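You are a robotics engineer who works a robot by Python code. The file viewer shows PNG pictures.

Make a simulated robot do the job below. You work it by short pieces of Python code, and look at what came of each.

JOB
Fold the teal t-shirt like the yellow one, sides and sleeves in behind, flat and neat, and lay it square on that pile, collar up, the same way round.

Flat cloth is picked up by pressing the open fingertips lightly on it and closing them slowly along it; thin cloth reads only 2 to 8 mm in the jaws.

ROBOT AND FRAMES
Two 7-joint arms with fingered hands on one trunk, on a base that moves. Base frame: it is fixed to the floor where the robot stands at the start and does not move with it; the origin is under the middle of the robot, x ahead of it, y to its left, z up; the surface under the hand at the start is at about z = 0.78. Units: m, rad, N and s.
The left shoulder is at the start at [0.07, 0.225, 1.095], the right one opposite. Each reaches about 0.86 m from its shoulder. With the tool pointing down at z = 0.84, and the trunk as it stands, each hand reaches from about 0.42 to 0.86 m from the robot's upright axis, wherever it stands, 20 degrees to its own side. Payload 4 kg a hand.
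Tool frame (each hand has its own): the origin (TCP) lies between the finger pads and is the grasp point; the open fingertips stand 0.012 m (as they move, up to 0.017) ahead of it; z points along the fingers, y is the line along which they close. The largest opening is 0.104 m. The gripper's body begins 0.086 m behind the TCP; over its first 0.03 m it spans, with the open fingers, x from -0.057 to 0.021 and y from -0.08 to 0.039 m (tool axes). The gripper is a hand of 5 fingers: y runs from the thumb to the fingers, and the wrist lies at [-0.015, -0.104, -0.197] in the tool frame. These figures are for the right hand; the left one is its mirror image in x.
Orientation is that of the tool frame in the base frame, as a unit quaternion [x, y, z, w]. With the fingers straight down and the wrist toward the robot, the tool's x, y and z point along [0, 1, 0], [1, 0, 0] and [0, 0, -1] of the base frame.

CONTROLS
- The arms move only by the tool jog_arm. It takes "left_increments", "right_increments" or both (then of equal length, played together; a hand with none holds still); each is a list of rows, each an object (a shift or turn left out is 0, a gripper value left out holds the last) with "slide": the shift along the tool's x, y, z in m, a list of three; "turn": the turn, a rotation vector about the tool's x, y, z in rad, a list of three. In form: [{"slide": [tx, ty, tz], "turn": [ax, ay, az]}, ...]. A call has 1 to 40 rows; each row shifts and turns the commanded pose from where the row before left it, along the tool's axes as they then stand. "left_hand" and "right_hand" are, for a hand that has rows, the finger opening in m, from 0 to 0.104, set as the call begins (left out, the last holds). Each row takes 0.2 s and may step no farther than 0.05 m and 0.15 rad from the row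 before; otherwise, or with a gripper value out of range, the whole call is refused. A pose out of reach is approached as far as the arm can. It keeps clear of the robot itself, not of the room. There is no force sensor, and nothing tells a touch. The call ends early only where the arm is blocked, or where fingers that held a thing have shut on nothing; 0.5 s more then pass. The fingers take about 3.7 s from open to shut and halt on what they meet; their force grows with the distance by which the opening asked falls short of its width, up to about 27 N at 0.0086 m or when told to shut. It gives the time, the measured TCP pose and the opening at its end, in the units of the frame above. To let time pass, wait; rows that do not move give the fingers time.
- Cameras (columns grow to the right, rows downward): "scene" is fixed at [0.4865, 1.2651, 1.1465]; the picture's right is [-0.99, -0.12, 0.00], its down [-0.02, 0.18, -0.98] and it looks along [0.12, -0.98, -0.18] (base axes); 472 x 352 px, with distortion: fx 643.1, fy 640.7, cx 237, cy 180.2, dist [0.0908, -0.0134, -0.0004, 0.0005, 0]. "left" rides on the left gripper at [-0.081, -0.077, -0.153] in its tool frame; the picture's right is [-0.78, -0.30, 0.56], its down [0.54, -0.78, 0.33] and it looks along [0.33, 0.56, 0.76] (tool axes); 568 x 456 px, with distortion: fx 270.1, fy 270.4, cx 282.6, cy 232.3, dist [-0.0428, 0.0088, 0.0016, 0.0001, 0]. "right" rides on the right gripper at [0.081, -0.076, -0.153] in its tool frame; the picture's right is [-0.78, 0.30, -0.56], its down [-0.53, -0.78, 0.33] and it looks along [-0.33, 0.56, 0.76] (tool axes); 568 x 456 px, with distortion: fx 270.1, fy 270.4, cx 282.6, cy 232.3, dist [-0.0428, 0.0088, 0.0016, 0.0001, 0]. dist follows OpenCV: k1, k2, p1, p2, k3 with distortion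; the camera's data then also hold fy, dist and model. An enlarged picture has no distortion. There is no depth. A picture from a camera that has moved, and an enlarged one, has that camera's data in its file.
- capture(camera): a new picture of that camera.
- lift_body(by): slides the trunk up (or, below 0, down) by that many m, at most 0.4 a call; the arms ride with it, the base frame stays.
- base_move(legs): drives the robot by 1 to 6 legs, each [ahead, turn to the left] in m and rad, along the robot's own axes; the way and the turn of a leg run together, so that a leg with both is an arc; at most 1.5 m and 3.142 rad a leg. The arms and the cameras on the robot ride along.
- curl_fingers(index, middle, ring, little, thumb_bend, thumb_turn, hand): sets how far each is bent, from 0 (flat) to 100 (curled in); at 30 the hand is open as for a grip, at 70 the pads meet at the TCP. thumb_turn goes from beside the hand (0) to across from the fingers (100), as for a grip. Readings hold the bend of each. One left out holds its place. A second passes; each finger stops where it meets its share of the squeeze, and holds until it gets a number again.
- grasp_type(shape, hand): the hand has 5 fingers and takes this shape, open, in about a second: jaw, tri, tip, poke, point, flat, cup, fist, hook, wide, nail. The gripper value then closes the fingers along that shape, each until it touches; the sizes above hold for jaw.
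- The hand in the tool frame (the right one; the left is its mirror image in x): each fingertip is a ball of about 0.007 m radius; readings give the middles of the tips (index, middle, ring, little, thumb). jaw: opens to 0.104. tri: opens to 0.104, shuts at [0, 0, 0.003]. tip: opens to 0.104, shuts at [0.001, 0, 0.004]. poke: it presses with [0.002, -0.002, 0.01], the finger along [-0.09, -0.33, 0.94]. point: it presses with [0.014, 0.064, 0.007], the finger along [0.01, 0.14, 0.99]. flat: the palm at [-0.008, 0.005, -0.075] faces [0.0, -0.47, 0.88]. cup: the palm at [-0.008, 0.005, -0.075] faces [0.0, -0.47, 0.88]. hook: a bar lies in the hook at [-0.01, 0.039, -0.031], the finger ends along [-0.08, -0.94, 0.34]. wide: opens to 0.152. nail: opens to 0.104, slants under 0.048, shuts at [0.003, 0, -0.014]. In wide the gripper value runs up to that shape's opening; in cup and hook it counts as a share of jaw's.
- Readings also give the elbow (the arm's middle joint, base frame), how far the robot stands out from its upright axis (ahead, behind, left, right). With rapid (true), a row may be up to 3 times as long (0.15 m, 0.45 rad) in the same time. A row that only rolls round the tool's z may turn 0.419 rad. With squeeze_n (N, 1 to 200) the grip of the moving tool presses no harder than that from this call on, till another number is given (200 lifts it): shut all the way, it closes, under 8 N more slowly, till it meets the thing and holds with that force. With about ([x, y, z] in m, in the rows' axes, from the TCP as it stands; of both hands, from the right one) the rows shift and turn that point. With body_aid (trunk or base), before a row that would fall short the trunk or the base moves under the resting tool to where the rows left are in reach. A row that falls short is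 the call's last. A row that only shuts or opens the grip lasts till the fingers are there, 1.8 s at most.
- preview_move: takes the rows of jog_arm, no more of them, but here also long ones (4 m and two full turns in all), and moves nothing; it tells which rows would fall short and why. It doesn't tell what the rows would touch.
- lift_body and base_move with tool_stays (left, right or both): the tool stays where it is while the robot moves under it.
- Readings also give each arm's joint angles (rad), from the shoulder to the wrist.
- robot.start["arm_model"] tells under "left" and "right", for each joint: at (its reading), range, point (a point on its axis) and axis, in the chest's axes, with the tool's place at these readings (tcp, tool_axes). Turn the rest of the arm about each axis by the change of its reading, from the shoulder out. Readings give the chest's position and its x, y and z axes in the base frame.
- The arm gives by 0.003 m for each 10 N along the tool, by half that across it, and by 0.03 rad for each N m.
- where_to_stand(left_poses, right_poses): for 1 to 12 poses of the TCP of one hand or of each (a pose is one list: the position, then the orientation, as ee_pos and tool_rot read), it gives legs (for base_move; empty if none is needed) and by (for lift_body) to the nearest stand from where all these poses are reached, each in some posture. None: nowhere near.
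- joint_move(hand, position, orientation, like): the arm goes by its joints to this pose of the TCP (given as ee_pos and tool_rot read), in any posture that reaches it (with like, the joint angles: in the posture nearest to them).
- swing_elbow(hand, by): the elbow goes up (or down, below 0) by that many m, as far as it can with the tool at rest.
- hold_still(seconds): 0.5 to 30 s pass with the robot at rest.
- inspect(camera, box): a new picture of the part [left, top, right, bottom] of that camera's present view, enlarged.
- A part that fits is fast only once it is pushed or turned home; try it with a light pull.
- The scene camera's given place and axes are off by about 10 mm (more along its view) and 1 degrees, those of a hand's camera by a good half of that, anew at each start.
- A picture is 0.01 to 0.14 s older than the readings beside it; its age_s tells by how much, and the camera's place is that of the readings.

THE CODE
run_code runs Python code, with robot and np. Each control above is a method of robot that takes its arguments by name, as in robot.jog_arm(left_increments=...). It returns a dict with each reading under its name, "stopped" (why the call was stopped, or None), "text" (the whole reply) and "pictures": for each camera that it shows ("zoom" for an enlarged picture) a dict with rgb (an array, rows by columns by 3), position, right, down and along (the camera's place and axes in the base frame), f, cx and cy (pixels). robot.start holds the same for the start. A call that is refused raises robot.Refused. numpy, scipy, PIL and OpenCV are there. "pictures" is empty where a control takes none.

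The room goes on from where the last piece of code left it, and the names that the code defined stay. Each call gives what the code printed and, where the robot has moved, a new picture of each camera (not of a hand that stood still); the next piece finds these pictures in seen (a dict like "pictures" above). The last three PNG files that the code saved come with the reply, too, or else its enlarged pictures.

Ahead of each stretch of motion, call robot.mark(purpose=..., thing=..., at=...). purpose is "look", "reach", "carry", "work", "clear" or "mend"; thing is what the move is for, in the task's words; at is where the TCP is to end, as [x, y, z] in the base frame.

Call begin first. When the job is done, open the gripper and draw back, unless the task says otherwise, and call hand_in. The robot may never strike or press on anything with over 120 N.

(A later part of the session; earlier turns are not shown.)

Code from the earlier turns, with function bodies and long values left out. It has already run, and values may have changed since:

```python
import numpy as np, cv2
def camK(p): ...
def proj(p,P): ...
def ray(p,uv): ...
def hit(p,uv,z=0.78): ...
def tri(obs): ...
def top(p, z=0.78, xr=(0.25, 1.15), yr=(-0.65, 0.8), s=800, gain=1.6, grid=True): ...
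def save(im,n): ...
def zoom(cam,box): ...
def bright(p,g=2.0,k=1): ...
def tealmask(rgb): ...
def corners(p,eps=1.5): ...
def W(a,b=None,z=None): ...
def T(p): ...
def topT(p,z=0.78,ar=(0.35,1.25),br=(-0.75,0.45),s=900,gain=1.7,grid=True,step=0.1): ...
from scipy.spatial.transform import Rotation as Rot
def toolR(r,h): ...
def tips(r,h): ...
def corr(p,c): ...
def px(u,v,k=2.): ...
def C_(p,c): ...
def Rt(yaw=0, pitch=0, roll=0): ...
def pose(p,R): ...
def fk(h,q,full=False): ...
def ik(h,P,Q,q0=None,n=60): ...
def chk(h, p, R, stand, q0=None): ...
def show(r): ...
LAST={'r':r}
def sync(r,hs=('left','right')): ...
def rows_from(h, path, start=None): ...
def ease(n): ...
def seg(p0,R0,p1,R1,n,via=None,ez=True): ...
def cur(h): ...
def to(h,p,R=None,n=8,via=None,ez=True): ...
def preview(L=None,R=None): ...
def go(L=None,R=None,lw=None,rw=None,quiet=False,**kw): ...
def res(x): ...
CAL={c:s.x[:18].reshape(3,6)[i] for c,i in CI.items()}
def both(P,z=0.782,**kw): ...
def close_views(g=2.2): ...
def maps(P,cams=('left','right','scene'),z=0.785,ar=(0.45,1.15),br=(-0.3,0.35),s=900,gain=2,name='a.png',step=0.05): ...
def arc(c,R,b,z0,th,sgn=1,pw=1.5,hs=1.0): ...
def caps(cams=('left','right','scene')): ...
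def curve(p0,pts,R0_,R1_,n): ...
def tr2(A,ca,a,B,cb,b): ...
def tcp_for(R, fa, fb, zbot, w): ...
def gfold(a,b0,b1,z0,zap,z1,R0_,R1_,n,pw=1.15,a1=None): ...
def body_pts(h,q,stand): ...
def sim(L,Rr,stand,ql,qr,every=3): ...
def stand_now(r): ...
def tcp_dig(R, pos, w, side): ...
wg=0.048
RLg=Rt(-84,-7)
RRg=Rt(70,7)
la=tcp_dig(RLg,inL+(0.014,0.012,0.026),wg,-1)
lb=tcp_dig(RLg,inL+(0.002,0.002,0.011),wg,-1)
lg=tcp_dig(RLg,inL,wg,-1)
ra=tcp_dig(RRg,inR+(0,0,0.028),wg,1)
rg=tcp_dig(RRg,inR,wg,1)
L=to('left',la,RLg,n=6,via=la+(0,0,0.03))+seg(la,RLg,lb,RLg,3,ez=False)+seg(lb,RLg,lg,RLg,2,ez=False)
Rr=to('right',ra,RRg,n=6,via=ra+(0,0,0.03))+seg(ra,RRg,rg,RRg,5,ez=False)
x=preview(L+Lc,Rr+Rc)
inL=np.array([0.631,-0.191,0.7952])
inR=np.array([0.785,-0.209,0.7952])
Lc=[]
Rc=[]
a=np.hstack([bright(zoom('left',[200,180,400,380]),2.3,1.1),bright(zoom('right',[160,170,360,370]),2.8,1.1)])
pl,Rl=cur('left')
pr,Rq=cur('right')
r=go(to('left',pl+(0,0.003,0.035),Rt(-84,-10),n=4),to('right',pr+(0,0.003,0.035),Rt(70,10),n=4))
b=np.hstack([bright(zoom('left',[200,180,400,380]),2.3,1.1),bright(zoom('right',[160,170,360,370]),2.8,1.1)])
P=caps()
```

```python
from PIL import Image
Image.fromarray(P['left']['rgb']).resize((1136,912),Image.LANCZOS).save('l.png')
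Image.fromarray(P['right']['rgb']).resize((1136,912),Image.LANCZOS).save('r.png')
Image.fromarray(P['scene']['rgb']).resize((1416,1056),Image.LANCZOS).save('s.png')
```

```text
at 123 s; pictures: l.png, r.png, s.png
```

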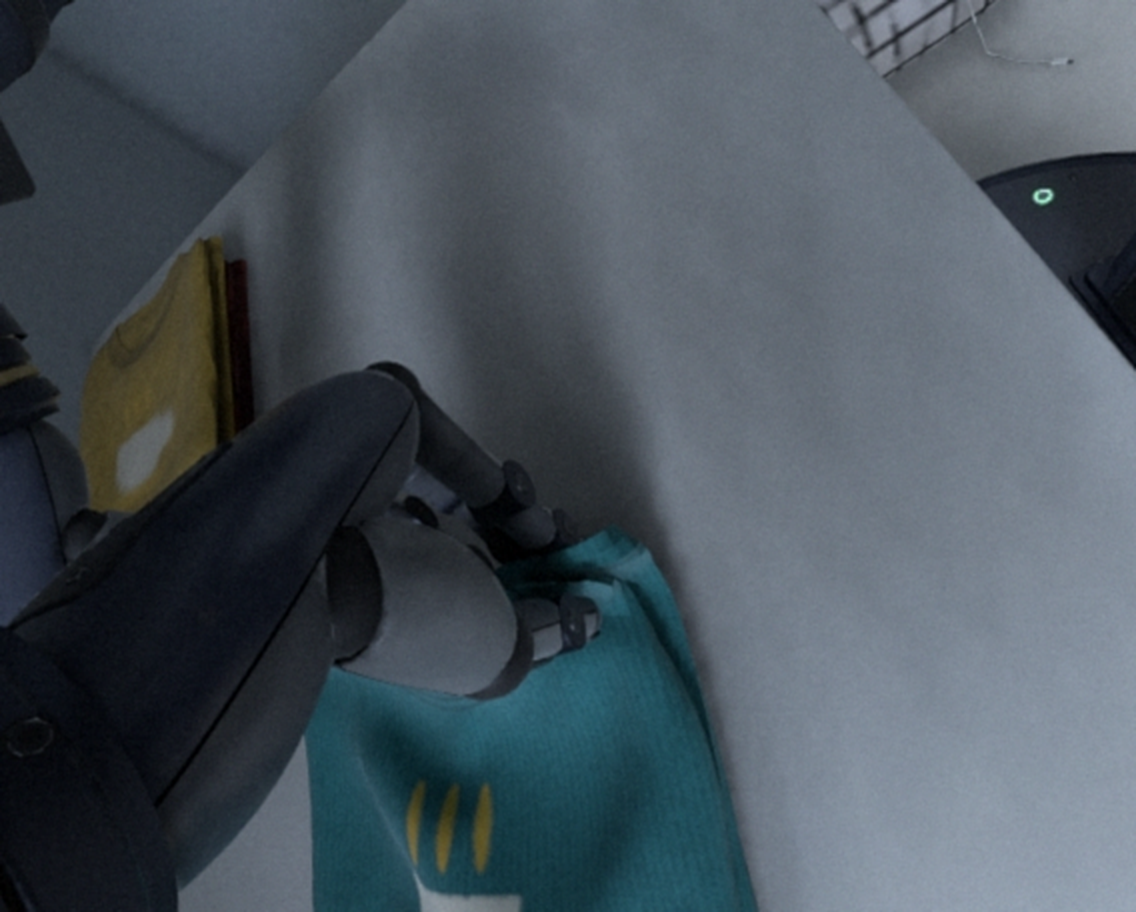

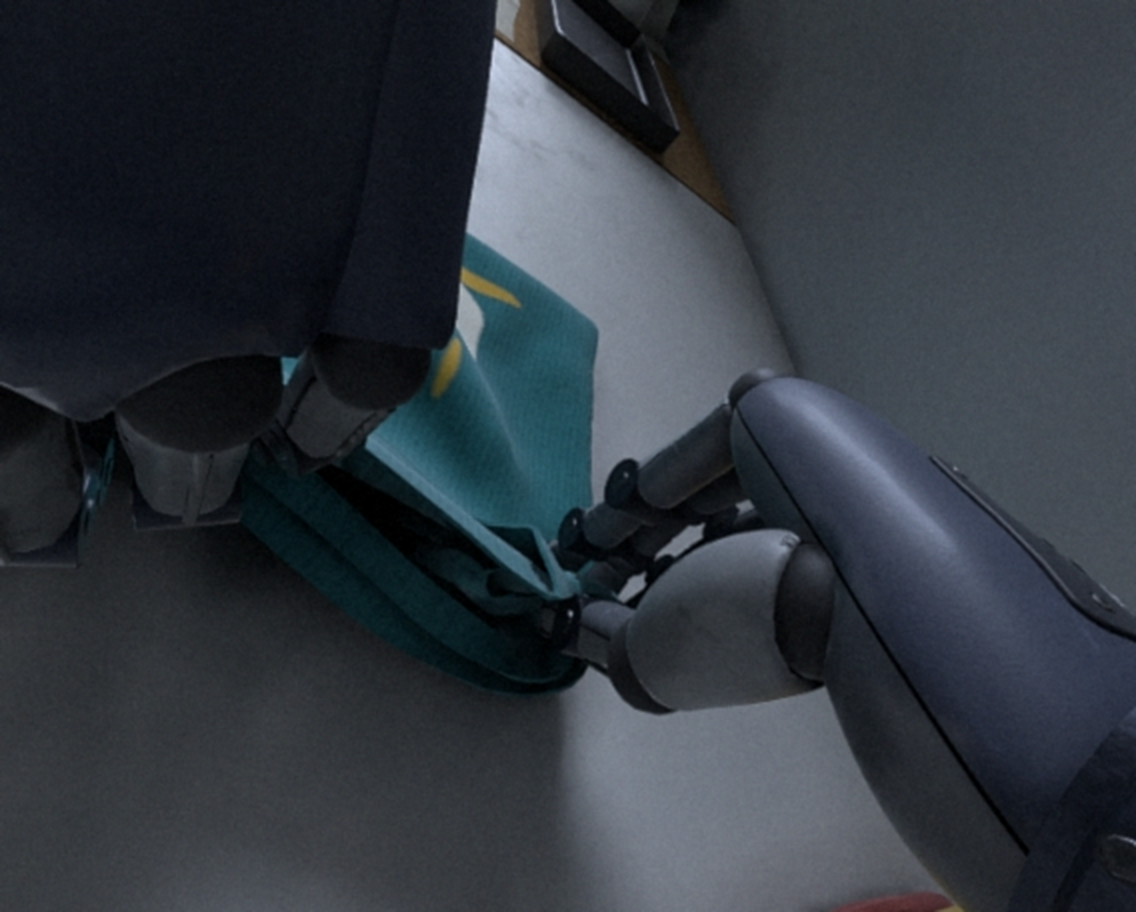

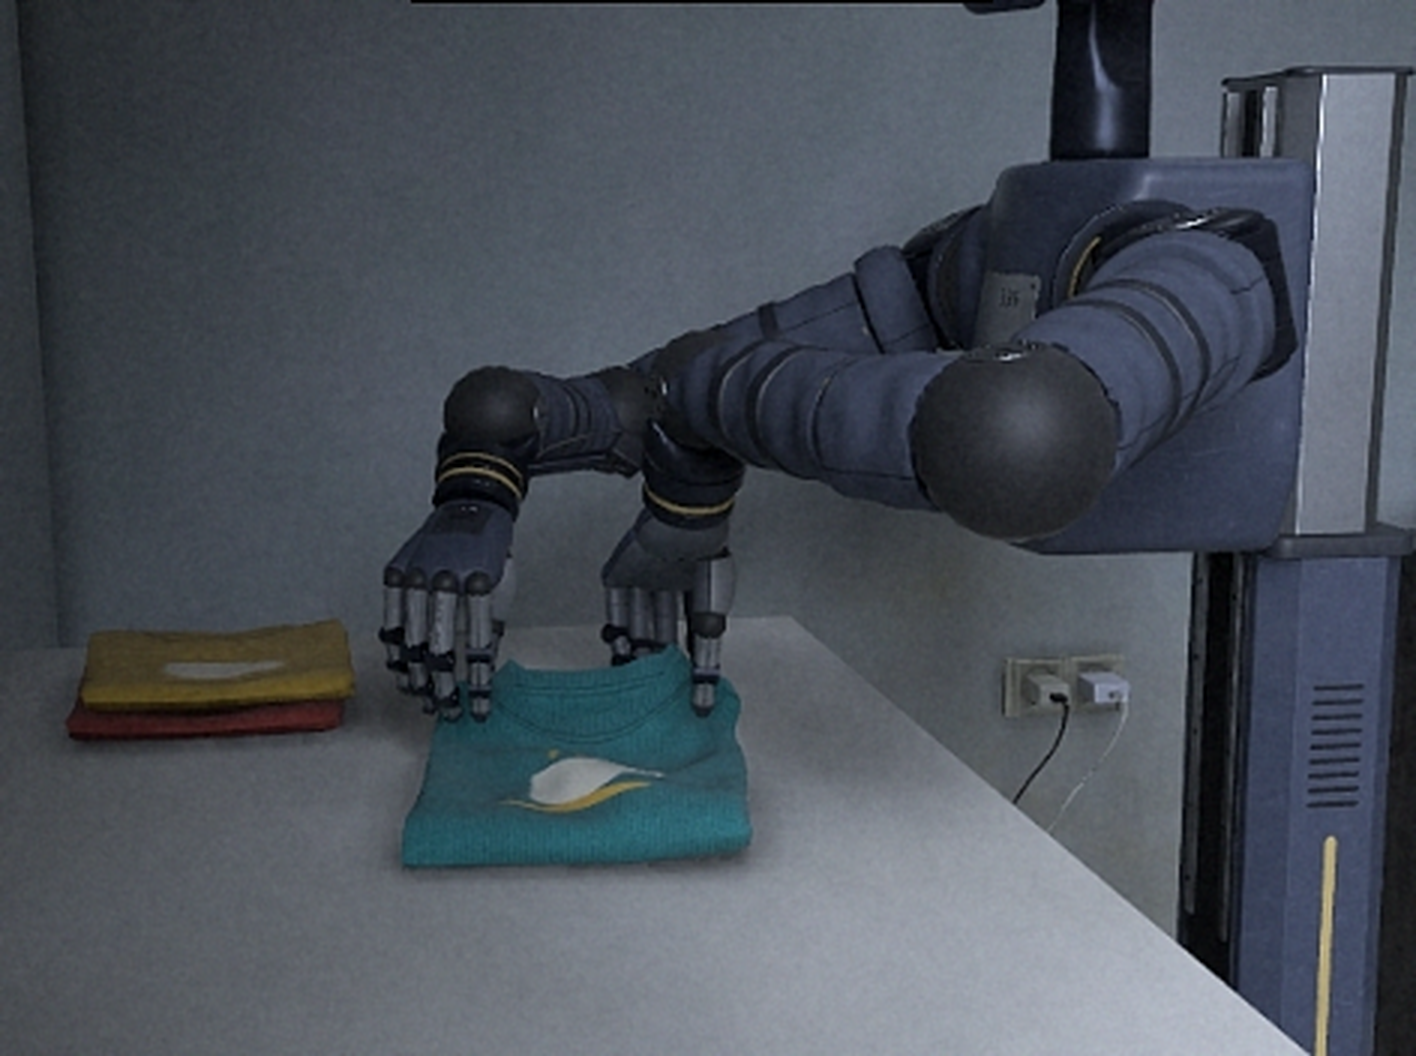

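```python
r=LAST['r']; st0=stand_now(r); print(st0)
ql=np.array(r['left_joint angles']); qr=np.array(r['right_joint angles'])
print([j['range'] for j in robot.start['arm_model']['left']['joints']] if 'joints' in robot.start['arm_model']['left'] else robot.start['arm_model']['left'].keys())
print([j['range'] for j in robot.start['arm_model']['right']['joints']] if 'joints' in robot.start['arm_model']['right'] else '')
pl,Rl=cur('left'); pr,Rr_=cur('right')
d=pr-pl; print(d,np.linalg.norm(d),np.degrees(np.arctan2(d[1],d[0])))
for st,(yl,pL,yr,pR) in [((0.37,-0.307,-1.9,1.095),(-77,-10,77,10)),((0.37,-0.307,-1.9,1.095),(-77,0,77,0)),((0.36,-0.32,-12,1.095),(-77,-10,77,10)),((0.36,-0.32,-12,1.095),(-77,0,77,0)),((0.38,-0.31,-8,1.095),(-77,-5,77,5))]:
    print('stand',st,yl,pL,yr,pR)
    L=[];R=[]
    for b,z in [(-0.30,1.05),(-0.345,1.03),(-0.42,0.98),(-0.49,0.91),(-0.55,0.84)]:
        L.append((np.array([0.883,b,z]),Rt(yl,pL))); R.append((np.array([1.033,b,z]),Rt(yr,pR)))
    sim(L,R,st,ql,qr,every=1)
```

```text
(np.float64(0.2658372259787811), np.float64(-0.30544303770737097), np.float64(-1.9126763492585253), np.float64(1.0946))
dict_keys(['at', 'range', 'point', 'axis', 'slides', 'tcp', 'tool_axes'])

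[ 0.1494874  -0.01745719 -0.00017633] 0.15050337897336258 -6.660851285320939
stand (0.37, -0.307, -1.9, 1.095) -77 -10 77 10
0 L [ 1.7  0.4 -1.3  1.5  1.8 -1.5 -0.2] 0.0 [0.75 0.03 1.15] R [ 1.6  0.1 -1.1  0.8  1.8 -1.3 -0.7] 0.0 [ 0.76 -0.57  1.12] gap 0.038 20 27
1 L [ 1.7  0.3 -1.3  1.5  1.7 -1.4 -0.1] 0.0 [ 0.76 -0.    1.15] R [ 1.6  0.3 -1.1  0.9  1.8 -1.4 -0.8] 0.0 [ 0.75 -0.61  1.1 ] gap 0.038 20 27
2 L [ 1.7  0.2 -1.4  1.4  1.7 -1.3 -0.1] 0.0 [ 0.78 -0.06  1.13] R [ 1.5  0.4 -1.   0.9  1.8 -1.4 -0.9] 0.0 [ 0.74 -0.66  1.07] gap 0.038 20 27
3 L [ 1.6 -0.  -1.5  1.2  1.6 -1.2 -0.1] 0.0 [ 0.77 -0.13  1.1 ] R [ 1.3  0.5 -1.   0.9  1.9 -1.4 -1.1] 0.0 [ 0.72 -0.69  1.03] gap 0.038 20 27
4 L [ 1.5 -0.2 -1.5  0.9  1.5 -1.1 -0.1] 0.0 [ 0.76 -0.2   1.06] R [ 1.2  0.5 -1.   0.8  1.9 -1.4 -1.3] 0.0 [ 0.71 -0.7   1.01] gap 0.038 20 27
stand (0.37, -0.307, -1.9, 1.095) -77 0 77 0
0 L [ 1.7  0.5 -1.2  1.6  1.8 -1.3 -0.2] 0.0 [0.74 0.06 1.13] R [ 1.7  0.  -1.1  0.6  1.7 -1.5 -0.8] 0.0 [ 0.76 -0.53  1.15] gap 0.04 20 27
1 L [ 1.7  0.4 -1.3  1.6  1.7 -1.2 -0.1] 0.0 [0.76 0.03 1.13] R [ 1.6  0.1 -1.1  0.7  1.7 -1.5 -0.8] 0.0 [ 0.76 -0.58  1.13] gap 0.04 20 27
2 L [ 1.6  0.3 -1.4  1.5  1.6 -1.1 -0.1] 0.0 [ 0.77 -0.03  1.11] R [ 1.5  0.3 -1.1  0.9  1.8 -1.4 -0.9] 0.0 [ 0.75 -0.64  1.09] gap 0.04 20 27
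3 L [ 1.5  0.1 -1.5  1.4  1.5 -1.  -0. ] 0.0 [ 0.78 -0.09  1.08] R [ 1.4  0.5 -1.1  0.9  1.8 -1.4 -1. ] 0.0 [ 0.73 -0.68  1.05] gap 0.04 20 27
4 L [ 1.4 -0.1 -1.5  1.1  1.5 -0.9 -0.1] 0.0 [ 0.77 -0.15  1.05] R [ 1.3  0.5 -1.1  0.8  1.8 -1.4 -1.2] 0.0 [ 0.72 -0.69  1.03] gap 0.04 20 27
stand (0.36, -0.32, -12, 1.095) -77 -10 77 10
0 L [ 1.7  0.7 -1.3  1.7  1.8 -1.5 -0.1] 0.0 [0.77 0.03 1.14] R [ 1.8 -0.3 -1.   0.1  1.8 -1.4 -1.1] 0.014 [ 0.7  -0.5   1.16] gap 0.031 16 27
1 L [ 1.7  0.6 -1.3  1.7  1.8 -1.4 -0.1] 0.0 [0.78 0.   1.14] R [ 1.7 -0.3 -1.   0.1  1.8 -1.4 -1.1] 0.006 [ 0.71 -0.52  1.15] gap 0.035 16 27
2 L [ 1.7  0.4 -1.4  1.6  1.6 -1.3  0. ] 0.0 [ 0.8  -0.06  1.12] R [ 1.6 -0.1 -1.   0.3  1.8 -1.4 -1.2] 0.0 [ 0.71 -0.58  1.11] gap 0.038 20 27
3 L [ 1.6  0.3 -1.5  1.4  1.5 -1.2  0. ] 0.0 [ 0.81 -0.12  1.09] R [ 1.5  0.  -1.   0.3  1.8 -1.4 -1.4] 0.0 [ 0.71 -0.61  1.08] gap 0.038 20 27
4 L [ 1.5  0.1 -1.5  1.2  1.5 -1.1  0. ] 0.0 [ 0.8  -0.18  1.06] R [ 1.4  0.  -1.   0.1  1.8 -1.4 -1.6] 0.01 [ 0.7  -0.62  1.06] gap 0.033 16 27
stand (0.36, -0.32, -12, 1.095) -77 0 77 0
0 L [ 1.7  0.8 -1.2  1.8  1.8 -1.3 -0.1] 0.0 [0.75 0.06 1.13] R [ 1.8 -0.4 -1.1  0.1  1.8 -1.4 -1.1] 0.029 [ 0.69 -0.48  1.18] gap 0.043 20 15
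1 L [ 1.7  0.7 -1.3  1.8  1.8 -1.3 -0.1] 0.0 [0.77 0.03 1.12] R [ 1.8 -0.3 -1.1  0.1  1.8 -1.5 -1.1] 0.019 [ 0.7  -0.5   1.16] gap 0.034 16 27
2 L [ 1.6  0.5 -1.4  1.7  1.6 -1.1  0. ] 0.0 [ 0.79 -0.02  1.11] R [ 1.7 -0.2 -1.1  0.1  1.8 -1.5 -1.2] 0.006 [ 0.71 -0.54  1.14] gap 0.038 20 27
3 L [ 1.5  0.4 -1.5  1.6  1.5 -1.   0.1] 0.0 [ 0.8  -0.08  1.08] R [ 1.6 -0.1 -1.1  0.1  1.8 -1.5 -1.4] 0.002 [ 0.71 -0.58  1.1 ] gap 0.039 20 27
4 L [ 1.4  0.2 -1.5  1.4  1.4 -0.9  0.1] 0.0 [ 0.8  -0.14  1.04] R [ 1.5 -0.  -1.1  0.1  1.8 -1.4 -1.5] 0.009 [ 0.71 -0.61  1.07] gap 0.038 20 27
stand (0.38, -0.31, -8, 1.095) -77 -5 77 5
0 L [ 1.7  0.7 -1.3  1.7  1.8 -1.4 -0.1] 0.0 [0.77 0.06 1.14] R [ 1.7 -0.1 -1.1  0.5  1.8 -1.4 -0.9] 0.0 [ 0.74 -0.53  1.15] gap 0.039 20 27
1 L [ 1.7  0.6 -1.3  1.7  1.7 -1.3 -0. ] 0.0 [0.79 0.02 1.14] R [ 1.6  0.  -1.1  0.6  1.8 -1.4 -0.8] 0.0 [ 0.75 -0.58  1.12] gap 0.039 20 27
2 L [ 1.6  0.4 -1.4  1.6  1.6 -1.2  0.1] 0.0 [ 0.8  -0.04  1.12] R [ 1.5  0.2 -1.1  0.8  1.8 -1.4 -0.9] 0.0 [ 0.74 -0.64  1.09] gap 0.039 20 27
3 L [ 1.5  0.2 -1.5  1.5  1.5 -1.1  0.1] 0.0 [ 0.81 -0.1   1.09] R [ 1.4  0.3 -1.1  0.8  1.8 -1.4 -1.1] 0.0 [ 0.72 -0.67  1.05] gap 0.039 20 27
4 L [ 1.4  0.  -1.5  1.3  1.4 -1.   0.1] 0.0 [ 0.8  -0.16  1.05] R [ 1.3  0.3 -1.1  0.6  1.8 -1.4 -1.3] 0.0 [ 0.71 -0.68  1.02] gap 0.039 20 27
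at 123 s; pictures: none, as the robot has not moved
```

```python
print(robot.start['arm_model']['left']['range'],robot.start['arm_model']['right']['range'])
pl,Rl=cur('left'); pr,Rr_=cur('right')
m0=(pl+pr)/2; half=(pr-pl)/2; half[2]=0
def Rz(d): return Rot.from_euler('z',d,degrees=True).as_matrix()
def pair(ms,yaws,half,Rl,Rr_):
    L=[];R=[]
    for m,y in zip(ms,yaws):
        Z=Rz(y); L.append((m-Z@half,Z@Rl)); R.append((m+Z@half,Z@Rr_))
    return L,R
n=18
m1=np.array([0.853,-0.315,1.052])
ms=[p for p,_ in seg(m0,Rl,m1,Rl,n,via=[[0.707,-0.19,0.97],[0.74,-0.21,1.06]])]
L,R=pair(ms,6.8*ease(n),half,Rl,Rr_)
print(np.round(ms,3))
x=preview(L,R)
sim(L,R,st0,ql,qr,every=3)
if x['text'].count('every row')>=1 and 'fall short' not in x['text']:
    robot.mark(purpose='carry',thing='folded teal t-shirt to the pile',at=W(R[-1][0]).tolist())
    r=go(L,R)
```

```text
[[-1.15192, 2.96706], [-0.40143, 2.56563], [-2.56563, 2.56563], [0.03491, 2.51327], [-2.86234, 2.86234], [-2.00713, 2.00713], [-3.00197, 3.00197]] [[-1.15192, 2.96706], [-0.40143, 2.56563], [-2.56563, 2.56563], [0.03491, 2.51327], [-2.86234, 2.86234], [-2.00713, 2.00713], [-3.00197, 3.00197]]
[[ 0.707 -0.205  0.844]
 [ 0.707 -0.204  0.86 ]
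 [ 0.708 -0.202  0.879]
 [ 0.71  -0.202  0.899]
 [ 0.713 -0.202  0.92 ]
 [ 0.717 -0.203  0.94 ]
 [ 0.722 -0.205  0.96 ]
 [ 0.729 -0.209  0.979]
 [ 0.738 -0.215  0.997]
 [ 0.748 -0.223  1.012]
 [ 0.759 -0.232  1.024]
 [ 0.772 -0.243  1.035]
 [ 0.786 -0.255  1.042]
 [ 0.801 -0.268  1.048]
 [ 0.816 -0.281  1.051]
 [ 0.83  -0.293  1.052]
 [ 0.842 -0.305  1.052]
 [ 0.853 -0.315  1.052]]
every row is in reach
left fingertips at the last pose, as now bent (base frame): [[0.835, -0.046, 1.047], [0.85, -0.037, 1.047], [0.863, -0.026, 1.051], [0.877, -0.02, 1.063], [0.831, -0.026, 1.051]]
right fingertips at the last pose, as now bent (base frame): [[0.973, 0.015, 1.049], [0.99, 0.017, 1.048], [1.007, 0.014, 1.051], [1.023, 0.016, 1.064], [0.98, 0.0, 1.047]]
0 L [ 1.3  1.  -1.5  2.3  1.5 -1.1 -0.1] 0.0 [0.55 0.17 1.05] R [ 1.2  0.3 -1.3  1.6  1.2 -0.9 -0. ] 0.0 [ 0.62 -0.63  0.98] gap 0.037 20 27
3 L [ 1.5  1.  -1.4  2.3  1.6 -1.2 -0.1] 0.0 [0.55 0.17 1.07] R [ 1.3  0.3 -1.2  1.6  1.3 -1.  -0. ] 0.0 [ 0.63 -0.62  1.  ] gap 0.037 20 27
6 L [ 1.6  0.9 -1.3  2.2  1.8 -1.3 -0.1] 0.0 [0.57 0.16 1.1 ] R [ 1.4  0.3 -1.2  1.6  1.4 -1.1 -0.1] 0.0 [ 0.64 -0.61  1.04] gap 0.037 20 27
9 L [ 1.7  0.8 -1.3  2.1  1.9 -1.4 -0.1] 0.0 [0.59 0.13 1.13] R [ 1.5  0.2 -1.1  1.4  1.5 -1.2 -0.2] 0.0 [ 0.65 -0.61  1.07] gap 0.037 20 27
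12 L [ 1.7  0.7 -1.3  1.9  1.9 -1.4 -0.1] 0.0 [0.62 0.09 1.15] R [ 1.5  0.2 -1.1  1.2  1.6 -1.3 -0.4] 0.0 [ 0.65 -0.6   1.09] gap 0.037 20 27
15 L [ 1.8  0.5 -1.3  1.6  1.8 -1.5 -0.1] 0.0 [0.64 0.05 1.16] R [ 1.6  0.2 -1.   1.   1.7 -1.3 -0.6] 0.0 [ 0.65 -0.59  1.1 ] gap 0.037 20 27
17 L [ 1.8  0.4 -1.3  1.5  1.8 -1.4 -0.1] 0.0 [0.65 0.02 1.16] R [ 1.6  0.2 -1.   0.8  1.7 -1.4 -0.7] 0.0 [ 0.65 -0.58  1.11] gap 0.037 20 27
left err mm [ 0.6 -0.9 -0.6] rot [ 0.17 -0.05  0.03]
right err mm [-0.3  0.2 -0.2] rot [-0.23  0.13  0.11]
left T [ 0.7783 -0.3161  1.0514] y [ 0.218 -0.96  -0.177] z [-0.04   0.172 -0.984] w 0.0 q [1.751, 0.398, -1.297, 1.508, 1.792, -1.456, -0.143] el [0.65 0.02 1.16]
right T [ 0.928  -0.3146  1.0518] y [0.227 0.958 0.178] z [ 0.038  0.173 -0.984] w 0.0 q [1.576, 0.162, -0.976, 0.817, 1.714, -1.389, -0.735] el [ 0.66 -0.58  1.11]
t 126.9 stopped None base (array([ 0.264, -0.304]), np.float64(-1.9)) chest [0.3524, -0.2, 1.0946] [0.72, 0.27, 0.41, 0.34]
at 127 s; pictures: scene, right, left
```

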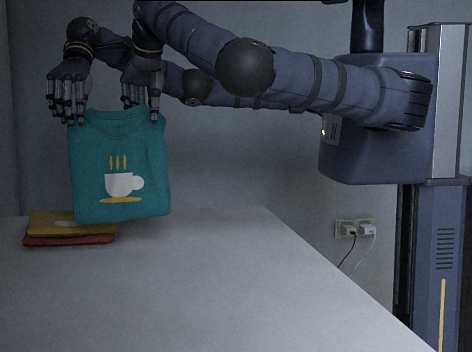

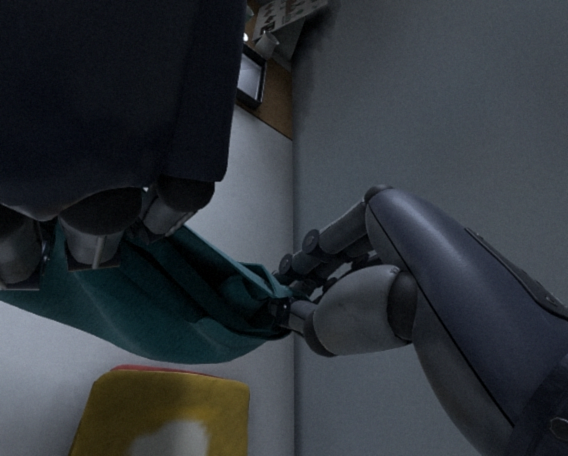

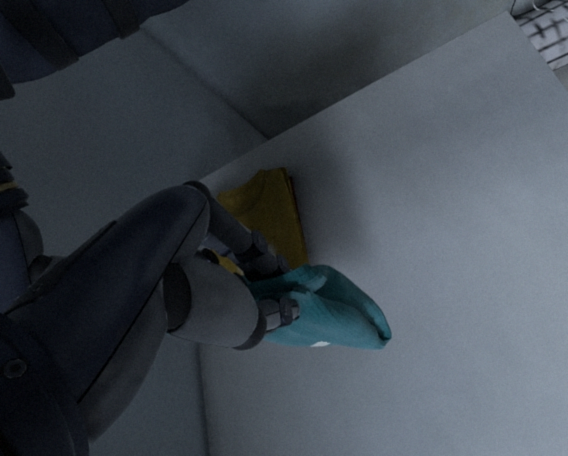

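```python
zs=zoom('scene',[15,95,195,255]); save(bright(zs,1.8,1),'s.png'); print(zs['rgb'].shape)
P=caps()
save(np.hstack([bright(P['left'],2.0,2),bright(P['right'],2.0,2)]),'b.png')
maps(P,cams=('left','right','scene'),z=0.818,ar=(0.7,1.15),br=(-0.65,-0.15),s=1200,gain=2.2,name='a.png')
print(CAL)
```

```text
(351, 472, 3)
{'scene': array([-0.00988034,  0.00915194,  0.00143104,  0.00166127, -0.00838685,
        0.0026667 ]), 'left': array([ 0.00249695, -0.00115526,  0.01298094,  0.00068907, -0.00274543,
        0.00077519]), 'right': array([ 0.00387304,  0.00471266,  0.00454432, -0.00353518, -0.00427334,
        0.00383269])}
at 128 s; pictures: s.png, a.png
```

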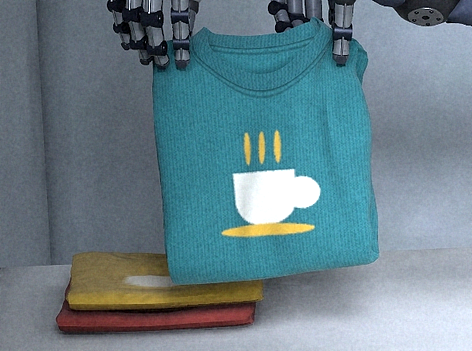

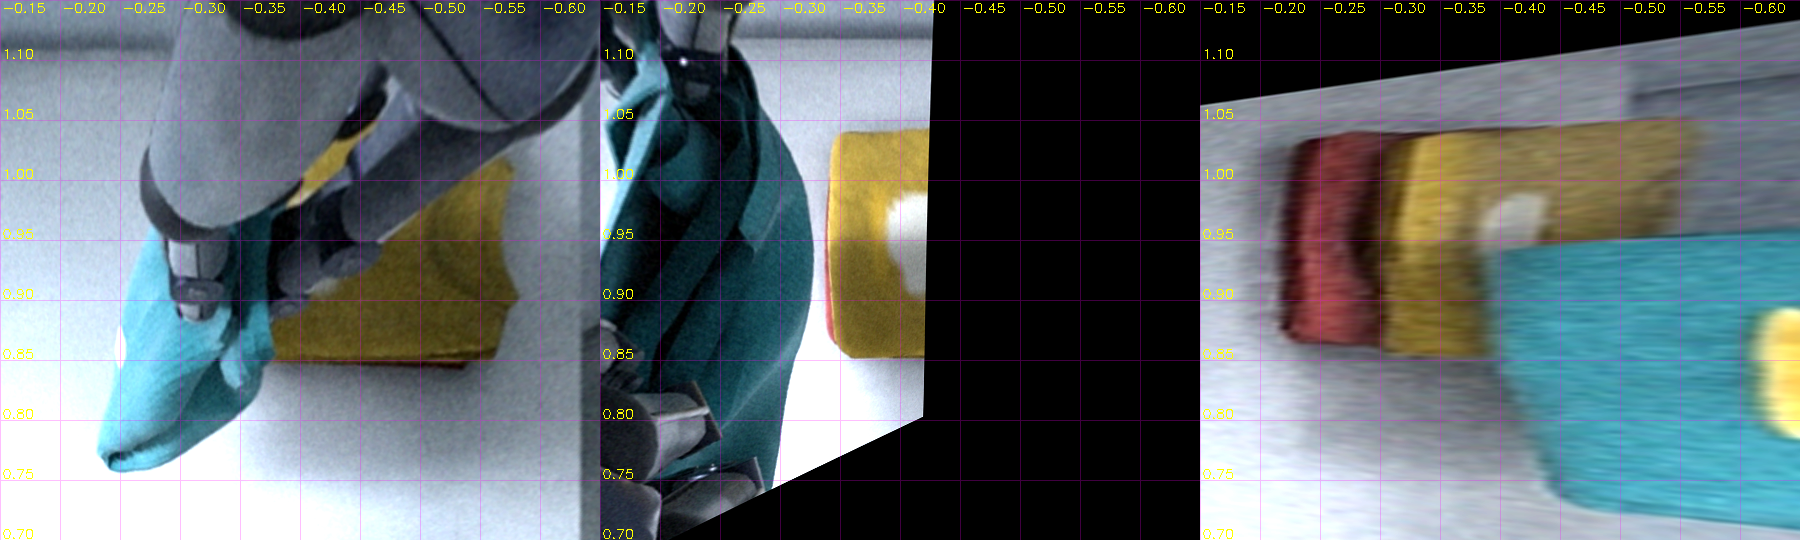

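```python
zl=zoom('left',[260,235,420,365]); save(bright(zl,2.0,2),'l.png'); save(bright(zs,1.8,2),'s.png')
def hitb(p,uv,b):
    c,d=ray(p,[uv]); c=T(c); d=T(d[0]); t=(b-c[1])/d[1]; return (c+d*t).round(4)
S_=C_(zs,'scene')
for nm,uv,bs in [('fold far',(172,283),(-0.25,-0.28,-0.31)),('fold near',(379,260),(-0.25,-0.28)),('far shoulder',(153,65),(-0.315,)),('near hem corner',(367,45),(-0.33,)),('collar far',(207,28),(-0.32,)),('collar near',(318,20),(-0.32,)),('side far mid',(160,180),(-0.28,)),('side near mid',(374,160),(-0.28,)),('cup',(264,195),(-0.26,)),('yellow far',(68,300),(-0.34,)),('yellow near',(262,295),(-0.34,)),('red far',(56,322),(-0.34,)),('red near',(254,315),(-0.34,)),('thumb',(341,62),(-0.305,)),('ridx',(182,66),(-0.31,))]:
    print(nm,[hitb(S_,uv,b) for b in bs])
r=LAST['r']; print(T(tips(r,'left')).round(3)); print(T(tips(r,'right')).round(3))
```

```text
fold far [array([ 0.9347, -0.25  ,  0.8516]), array([ 0.936 , -0.28  ,  0.8445]), array([ 0.9374, -0.31  ,  0.8374])]
fold near [array([ 0.7471, -0.25  ,  0.8643]), array([ 0.7441, -0.28  ,  0.8574])]
far shoulder [array([ 0.9461, -0.315 ,  1.0436])]
near hem corner [array([ 0.7468, -0.33  ,  1.0581])]
collar far [array([ 0.8962, -0.32  ,  1.0767])]
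collar near [array([ 0.7935, -0.32  ,  1.083 ])]
side far mid [array([ 0.9426, -0.28  ,  0.9415])]
side near mid [array([ 0.7471, -0.28  ,  0.9538])]
cup [array([ 0.8501, -0.26  ,  0.9277])]
yellow far [array([ 1.0358, -0.34  ,  0.8185])]
yellow near [array([ 0.8535, -0.34  ,  0.814 ])]
red far [array([ 1.0479, -0.34  ,  0.7975])]
red near [array([ 0.8619, -0.34  ,  0.7942])]
thumb [array([ 0.774 , -0.305 ,  1.0442])]
ridx [array([ 0.9199, -0.31  ,  1.0426])]
[[ 0.773 -0.32   1.046]
 [ 0.79  -0.317  1.046]
 [ 0.806 -0.31   1.049]
 [ 0.821 -0.311  1.063]
 [ 0.776 -0.301  1.05 ]]
[[ 0.922 -0.308  1.049]
 [ 0.94  -0.313  1.048]
 [ 0.954 -0.321  1.051]
 [ 0.97  -0.325  1.064]
 [ 0.924 -0.326  1.047]]
at 128 s; pictures: l.png, s.png
```

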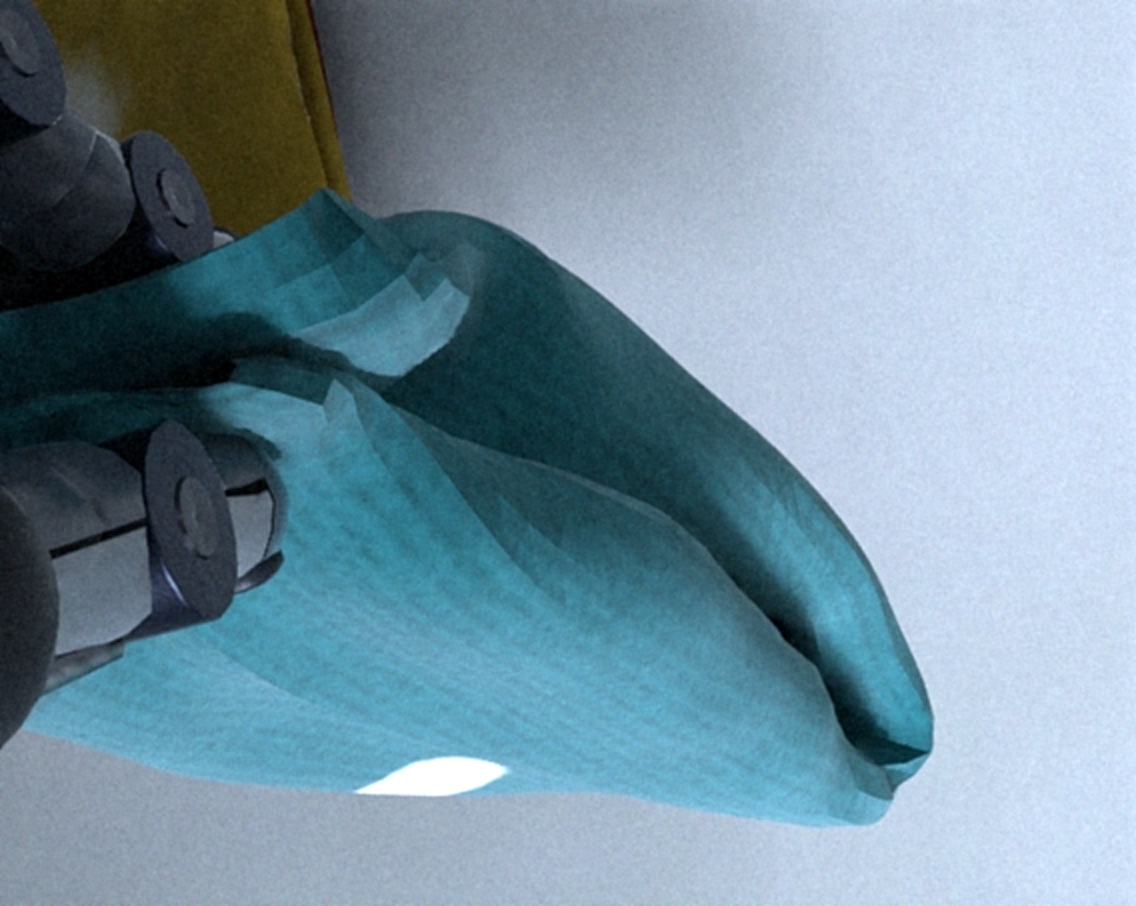

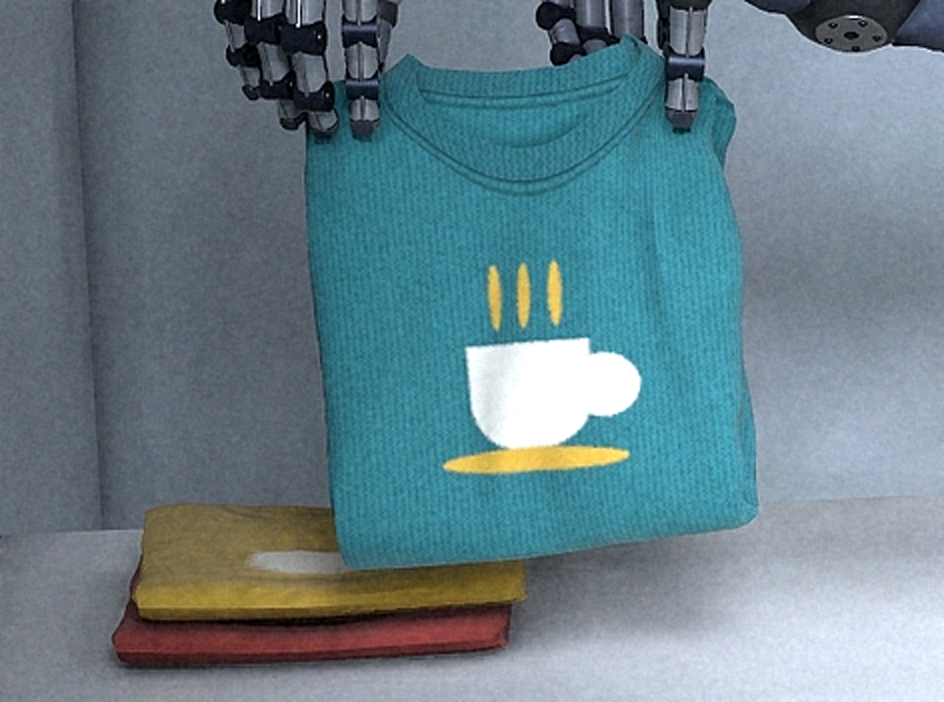

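```python
print(tr2(zl,'left',(905,785),zs,'scene',(750,520)))
print(tr2(zl,'left',(358,792),zs,'scene',(540,345)), tr2(zl,'left',(505,768),zs,'scene',(640,385)))
robot.mark(purpose='carry',thing='folded teal t-shirt to the pile',at=W(1.032,-0.318,1.052).tolist())
r=robot.base_move(legs=[[0.104,0.0]]); LAST['r']=r; sync(r); show(r)
```

```text
(array([ 0.7537, -0.2414,  0.867 ]), [0.0018, 0.0018])
(array([ 0.8325, -0.2619,  0.9425]), [0.013, 0.013]) (array([ 0.7997, -0.2599,  0.9285]), [0.0002, 0.0002])
left T [ 0.882  -0.3191  1.0521] y [ 0.22  -0.96  -0.173] z [-0.036  0.17  -0.985] w 0.0 q [1.749, 0.4, -1.297, 1.511, 1.792, -1.454, -0.143] el [0.76 0.01 1.16]
right T [ 1.0317 -0.3182  1.0524] y [0.227 0.958 0.178] z [ 0.038  0.173 -0.984] w 0.0 q [1.576, 0.162, -0.977, 0.819, 1.712, -1.389, -0.733] el [ 0.76 -0.58  1.11]
t 129.7 stopped None base (array([ 0.37 , -0.306]), np.float64(-1.9)) chest [0.4513, -0.1687, 1.0946] [0.72, 0.27, 0.41, 0.34]
at 130 s; pictures: scene, right, left
```

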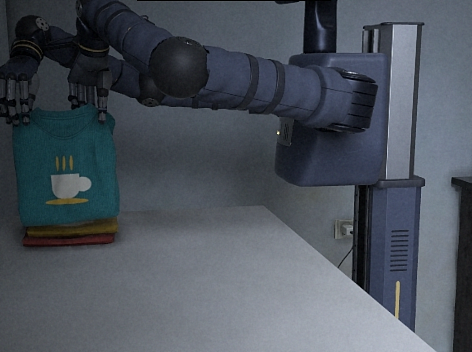

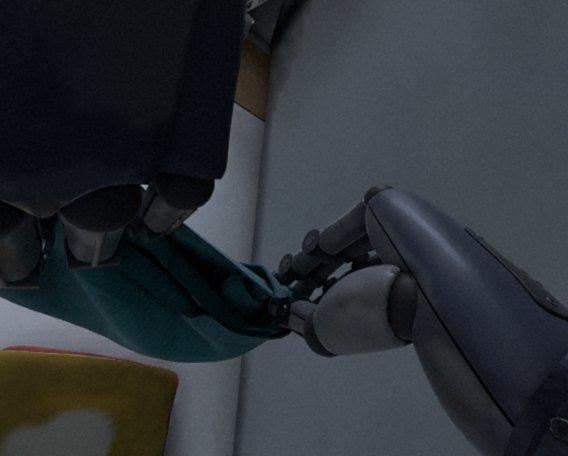

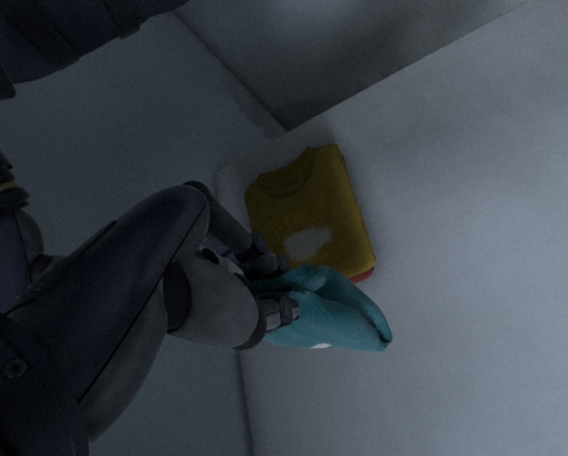

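```python
zy=zoom('left',[215,130,415,290]); zl=zoom('left',[260,235,420,365]); zs=zoom('scene',[0,95,180,255])
P=caps()
save(np.hstack([topT(C_(zy,'left'),z=0.817,ar=(0.8,1.1),br=(-0.62,-0.28),s=2200,gain=2.6,step=0.02),topT(C_(P['right'],'right'),z=0.817,ar=(0.8,1.1),br=(-0.62,-0.28),s=2200,gain=2.6,step=0.02)]),'a.png')
save(bright(zs,1.8,2),'s.png'); save(bright(zl,2.2,2),'l.png')
```

```text
at 130 s; pictures: a.png, s.png, l.png
```

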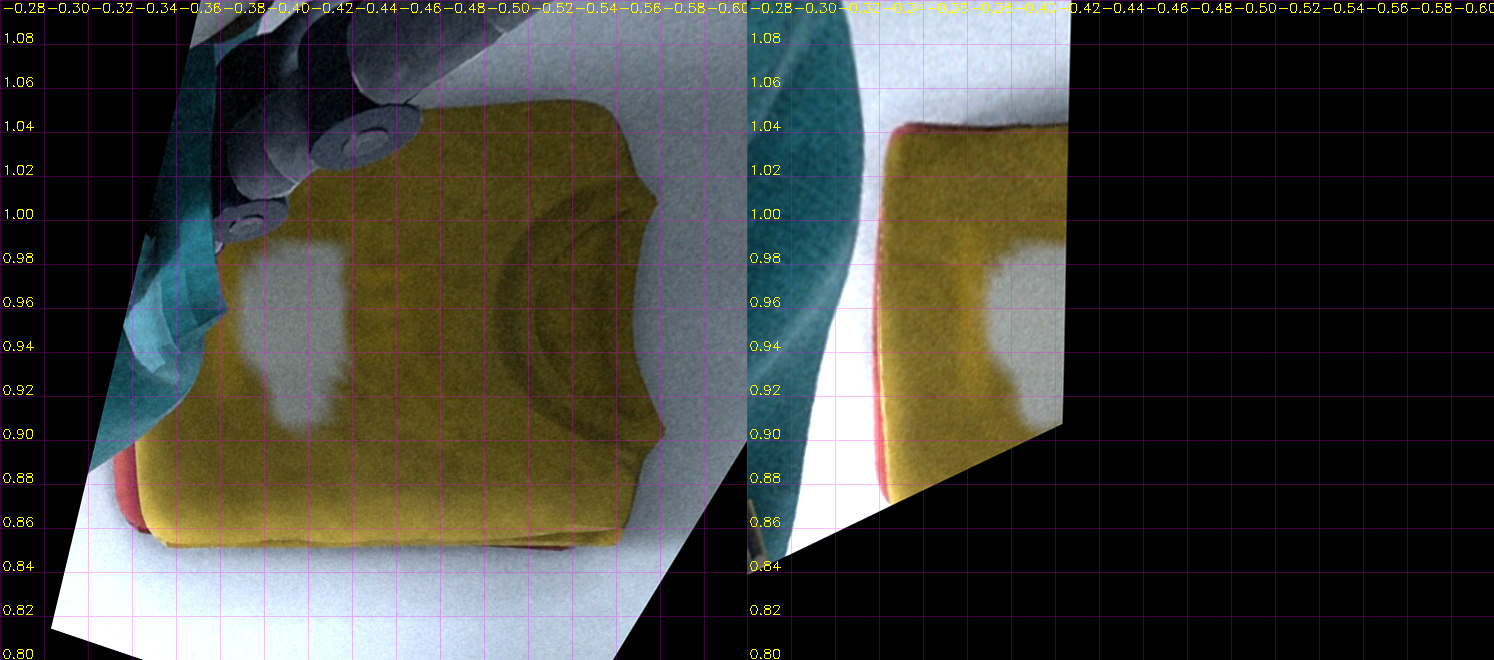

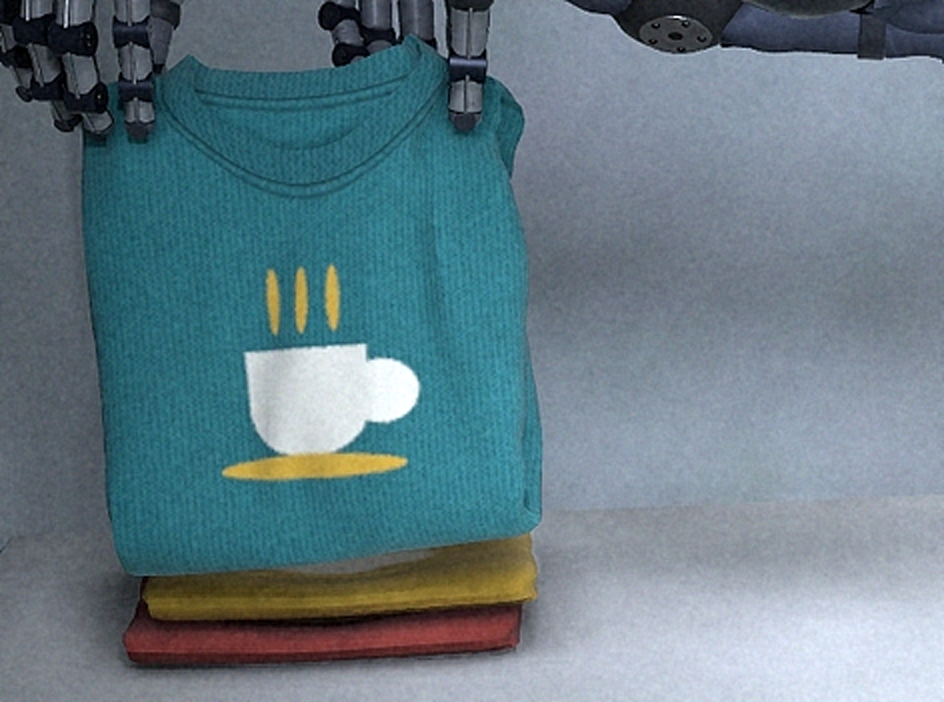

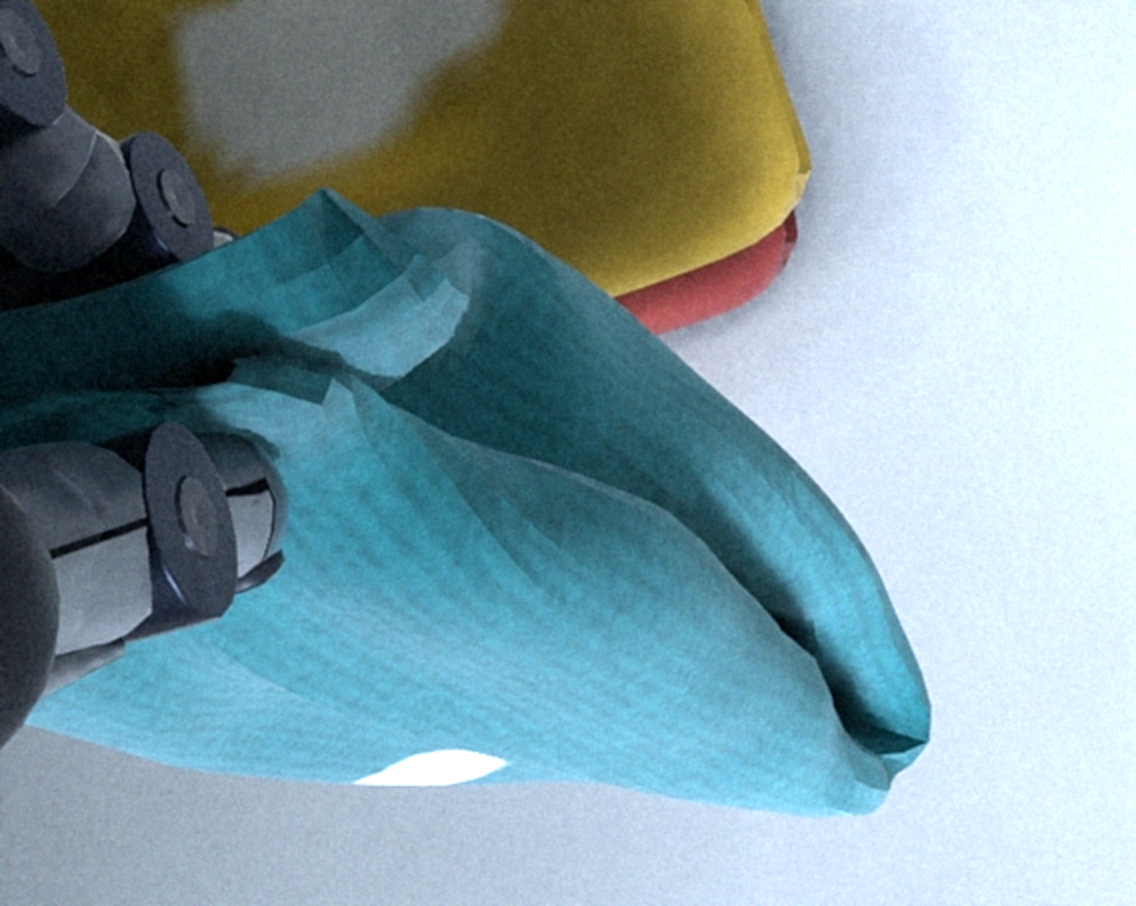

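```python
print(tr2(zl,'left',(903,780),zs,'scene',(535,520)))
pl,Rl=cur('left'); pr,Rr_=cur('right')
m0=(pl+pr)/2; half=(pr-pl)/2; half[2]=0; print(m0,half)
n=14
pts=[[0.957,-0.372,1.036],[0.957,-0.418,1.008],[0.957,-0.458,0.975],[0.957,-0.488,0.945]]
ms=[p for p,_ in curve(m0,pts,Rl,Rl,n)]
L,R=pair(ms,-1.0*ease(n),half,Rl,Rr_)
print(np.round(ms,3))
x=preview(L,R)
if x['text'].startswith('every row'):
    robot.mark(purpose='carry',thing='lay the folded teal t-shirt on the pile',at=W(R[-1][0]).tolist())
    r=go(L,R)
    zl=zoom('left',[230,200,480,400]); zs=zoom('scene',[0,120,180,255])
    save(bright(zs,1.8,2),'s.png'); save(bright(zl,2.2,2),'l.png')
```

```text
(array([ 0.8567, -0.2463,  0.8707]), [0.0026, 0.0026])
[ 0.95684495 -0.31861693  1.05225   ] [0.07485371 0.00046278 0.        ]
[[ 0.957 -0.328  1.05 ]
 [ 0.957 -0.34   1.047]
 [ 0.957 -0.355  1.042]
 [ 0.957 -0.37   1.037]
 [ 0.957 -0.386  1.029]
 [ 0.957 -0.402  1.019]
 [ 0.957 -0.418  1.008]
 [ 0.957 -0.433  0.996]
 [ 0.957 -0.447  0.985]
 [ 0.957 -0.459  0.974]
 [ 0.957 -0.469  0.965]
 [ 0.957 -0.477  0.957]
 [ 0.957 -0.483  0.95 ]
 [ 0.957 -0.488  0.945]]
every row is in reach
left fingertips at the last pose, as now bent (base frame): [[0.991, -0.172, 0.94], [1.005, -0.163, 0.939], [1.018, -0.153, 0.943], [1.033, -0.148, 0.956], [0.987, -0.153, 0.943]]
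right fingertips at the last pose, as now bent (base frame): [[1.129, -0.114, 0.941], [1.147, -0.113, 0.94], [1.163, -0.116, 0.944], [1.179, -0.115, 0.957], [1.136, -0.13, 0.94]]
left err mm [ 0.6 -0.1 -0.8] rot [ 0.16  0.19 -0.07]
right err mm [ 0.5 -0.3 -0.7] rot [-0.11 -0.16  0.13]
left T [ 0.8828 -0.4873  0.9442] y [ 0.204 -0.963 -0.176] z [-0.031  0.174 -0.984] w 0.0 q [1.649, -0.033, -1.475, 1.206, 1.646, -1.216, -0.091] el [ 0.77 -0.13  1.12]
right T [ 1.0323 -0.4892  0.9443] y [0.246 0.953 0.179] z [ 0.045  0.174 -0.984] w 0.0 q [1.339, 0.501, -0.913, 0.955, 1.768, -1.421, -0.988] el [ 0.72 -0.69  1.04]
t 133.5 stopped None base (array([ 0.37 , -0.306]), np.float64(-1.9)) chest [0.4523, -0.1684, 1.0931] [0.73, 0.27, 0.31, 0.45]
at 133 s; pictures: scene, right, left, s.png, l.png
```

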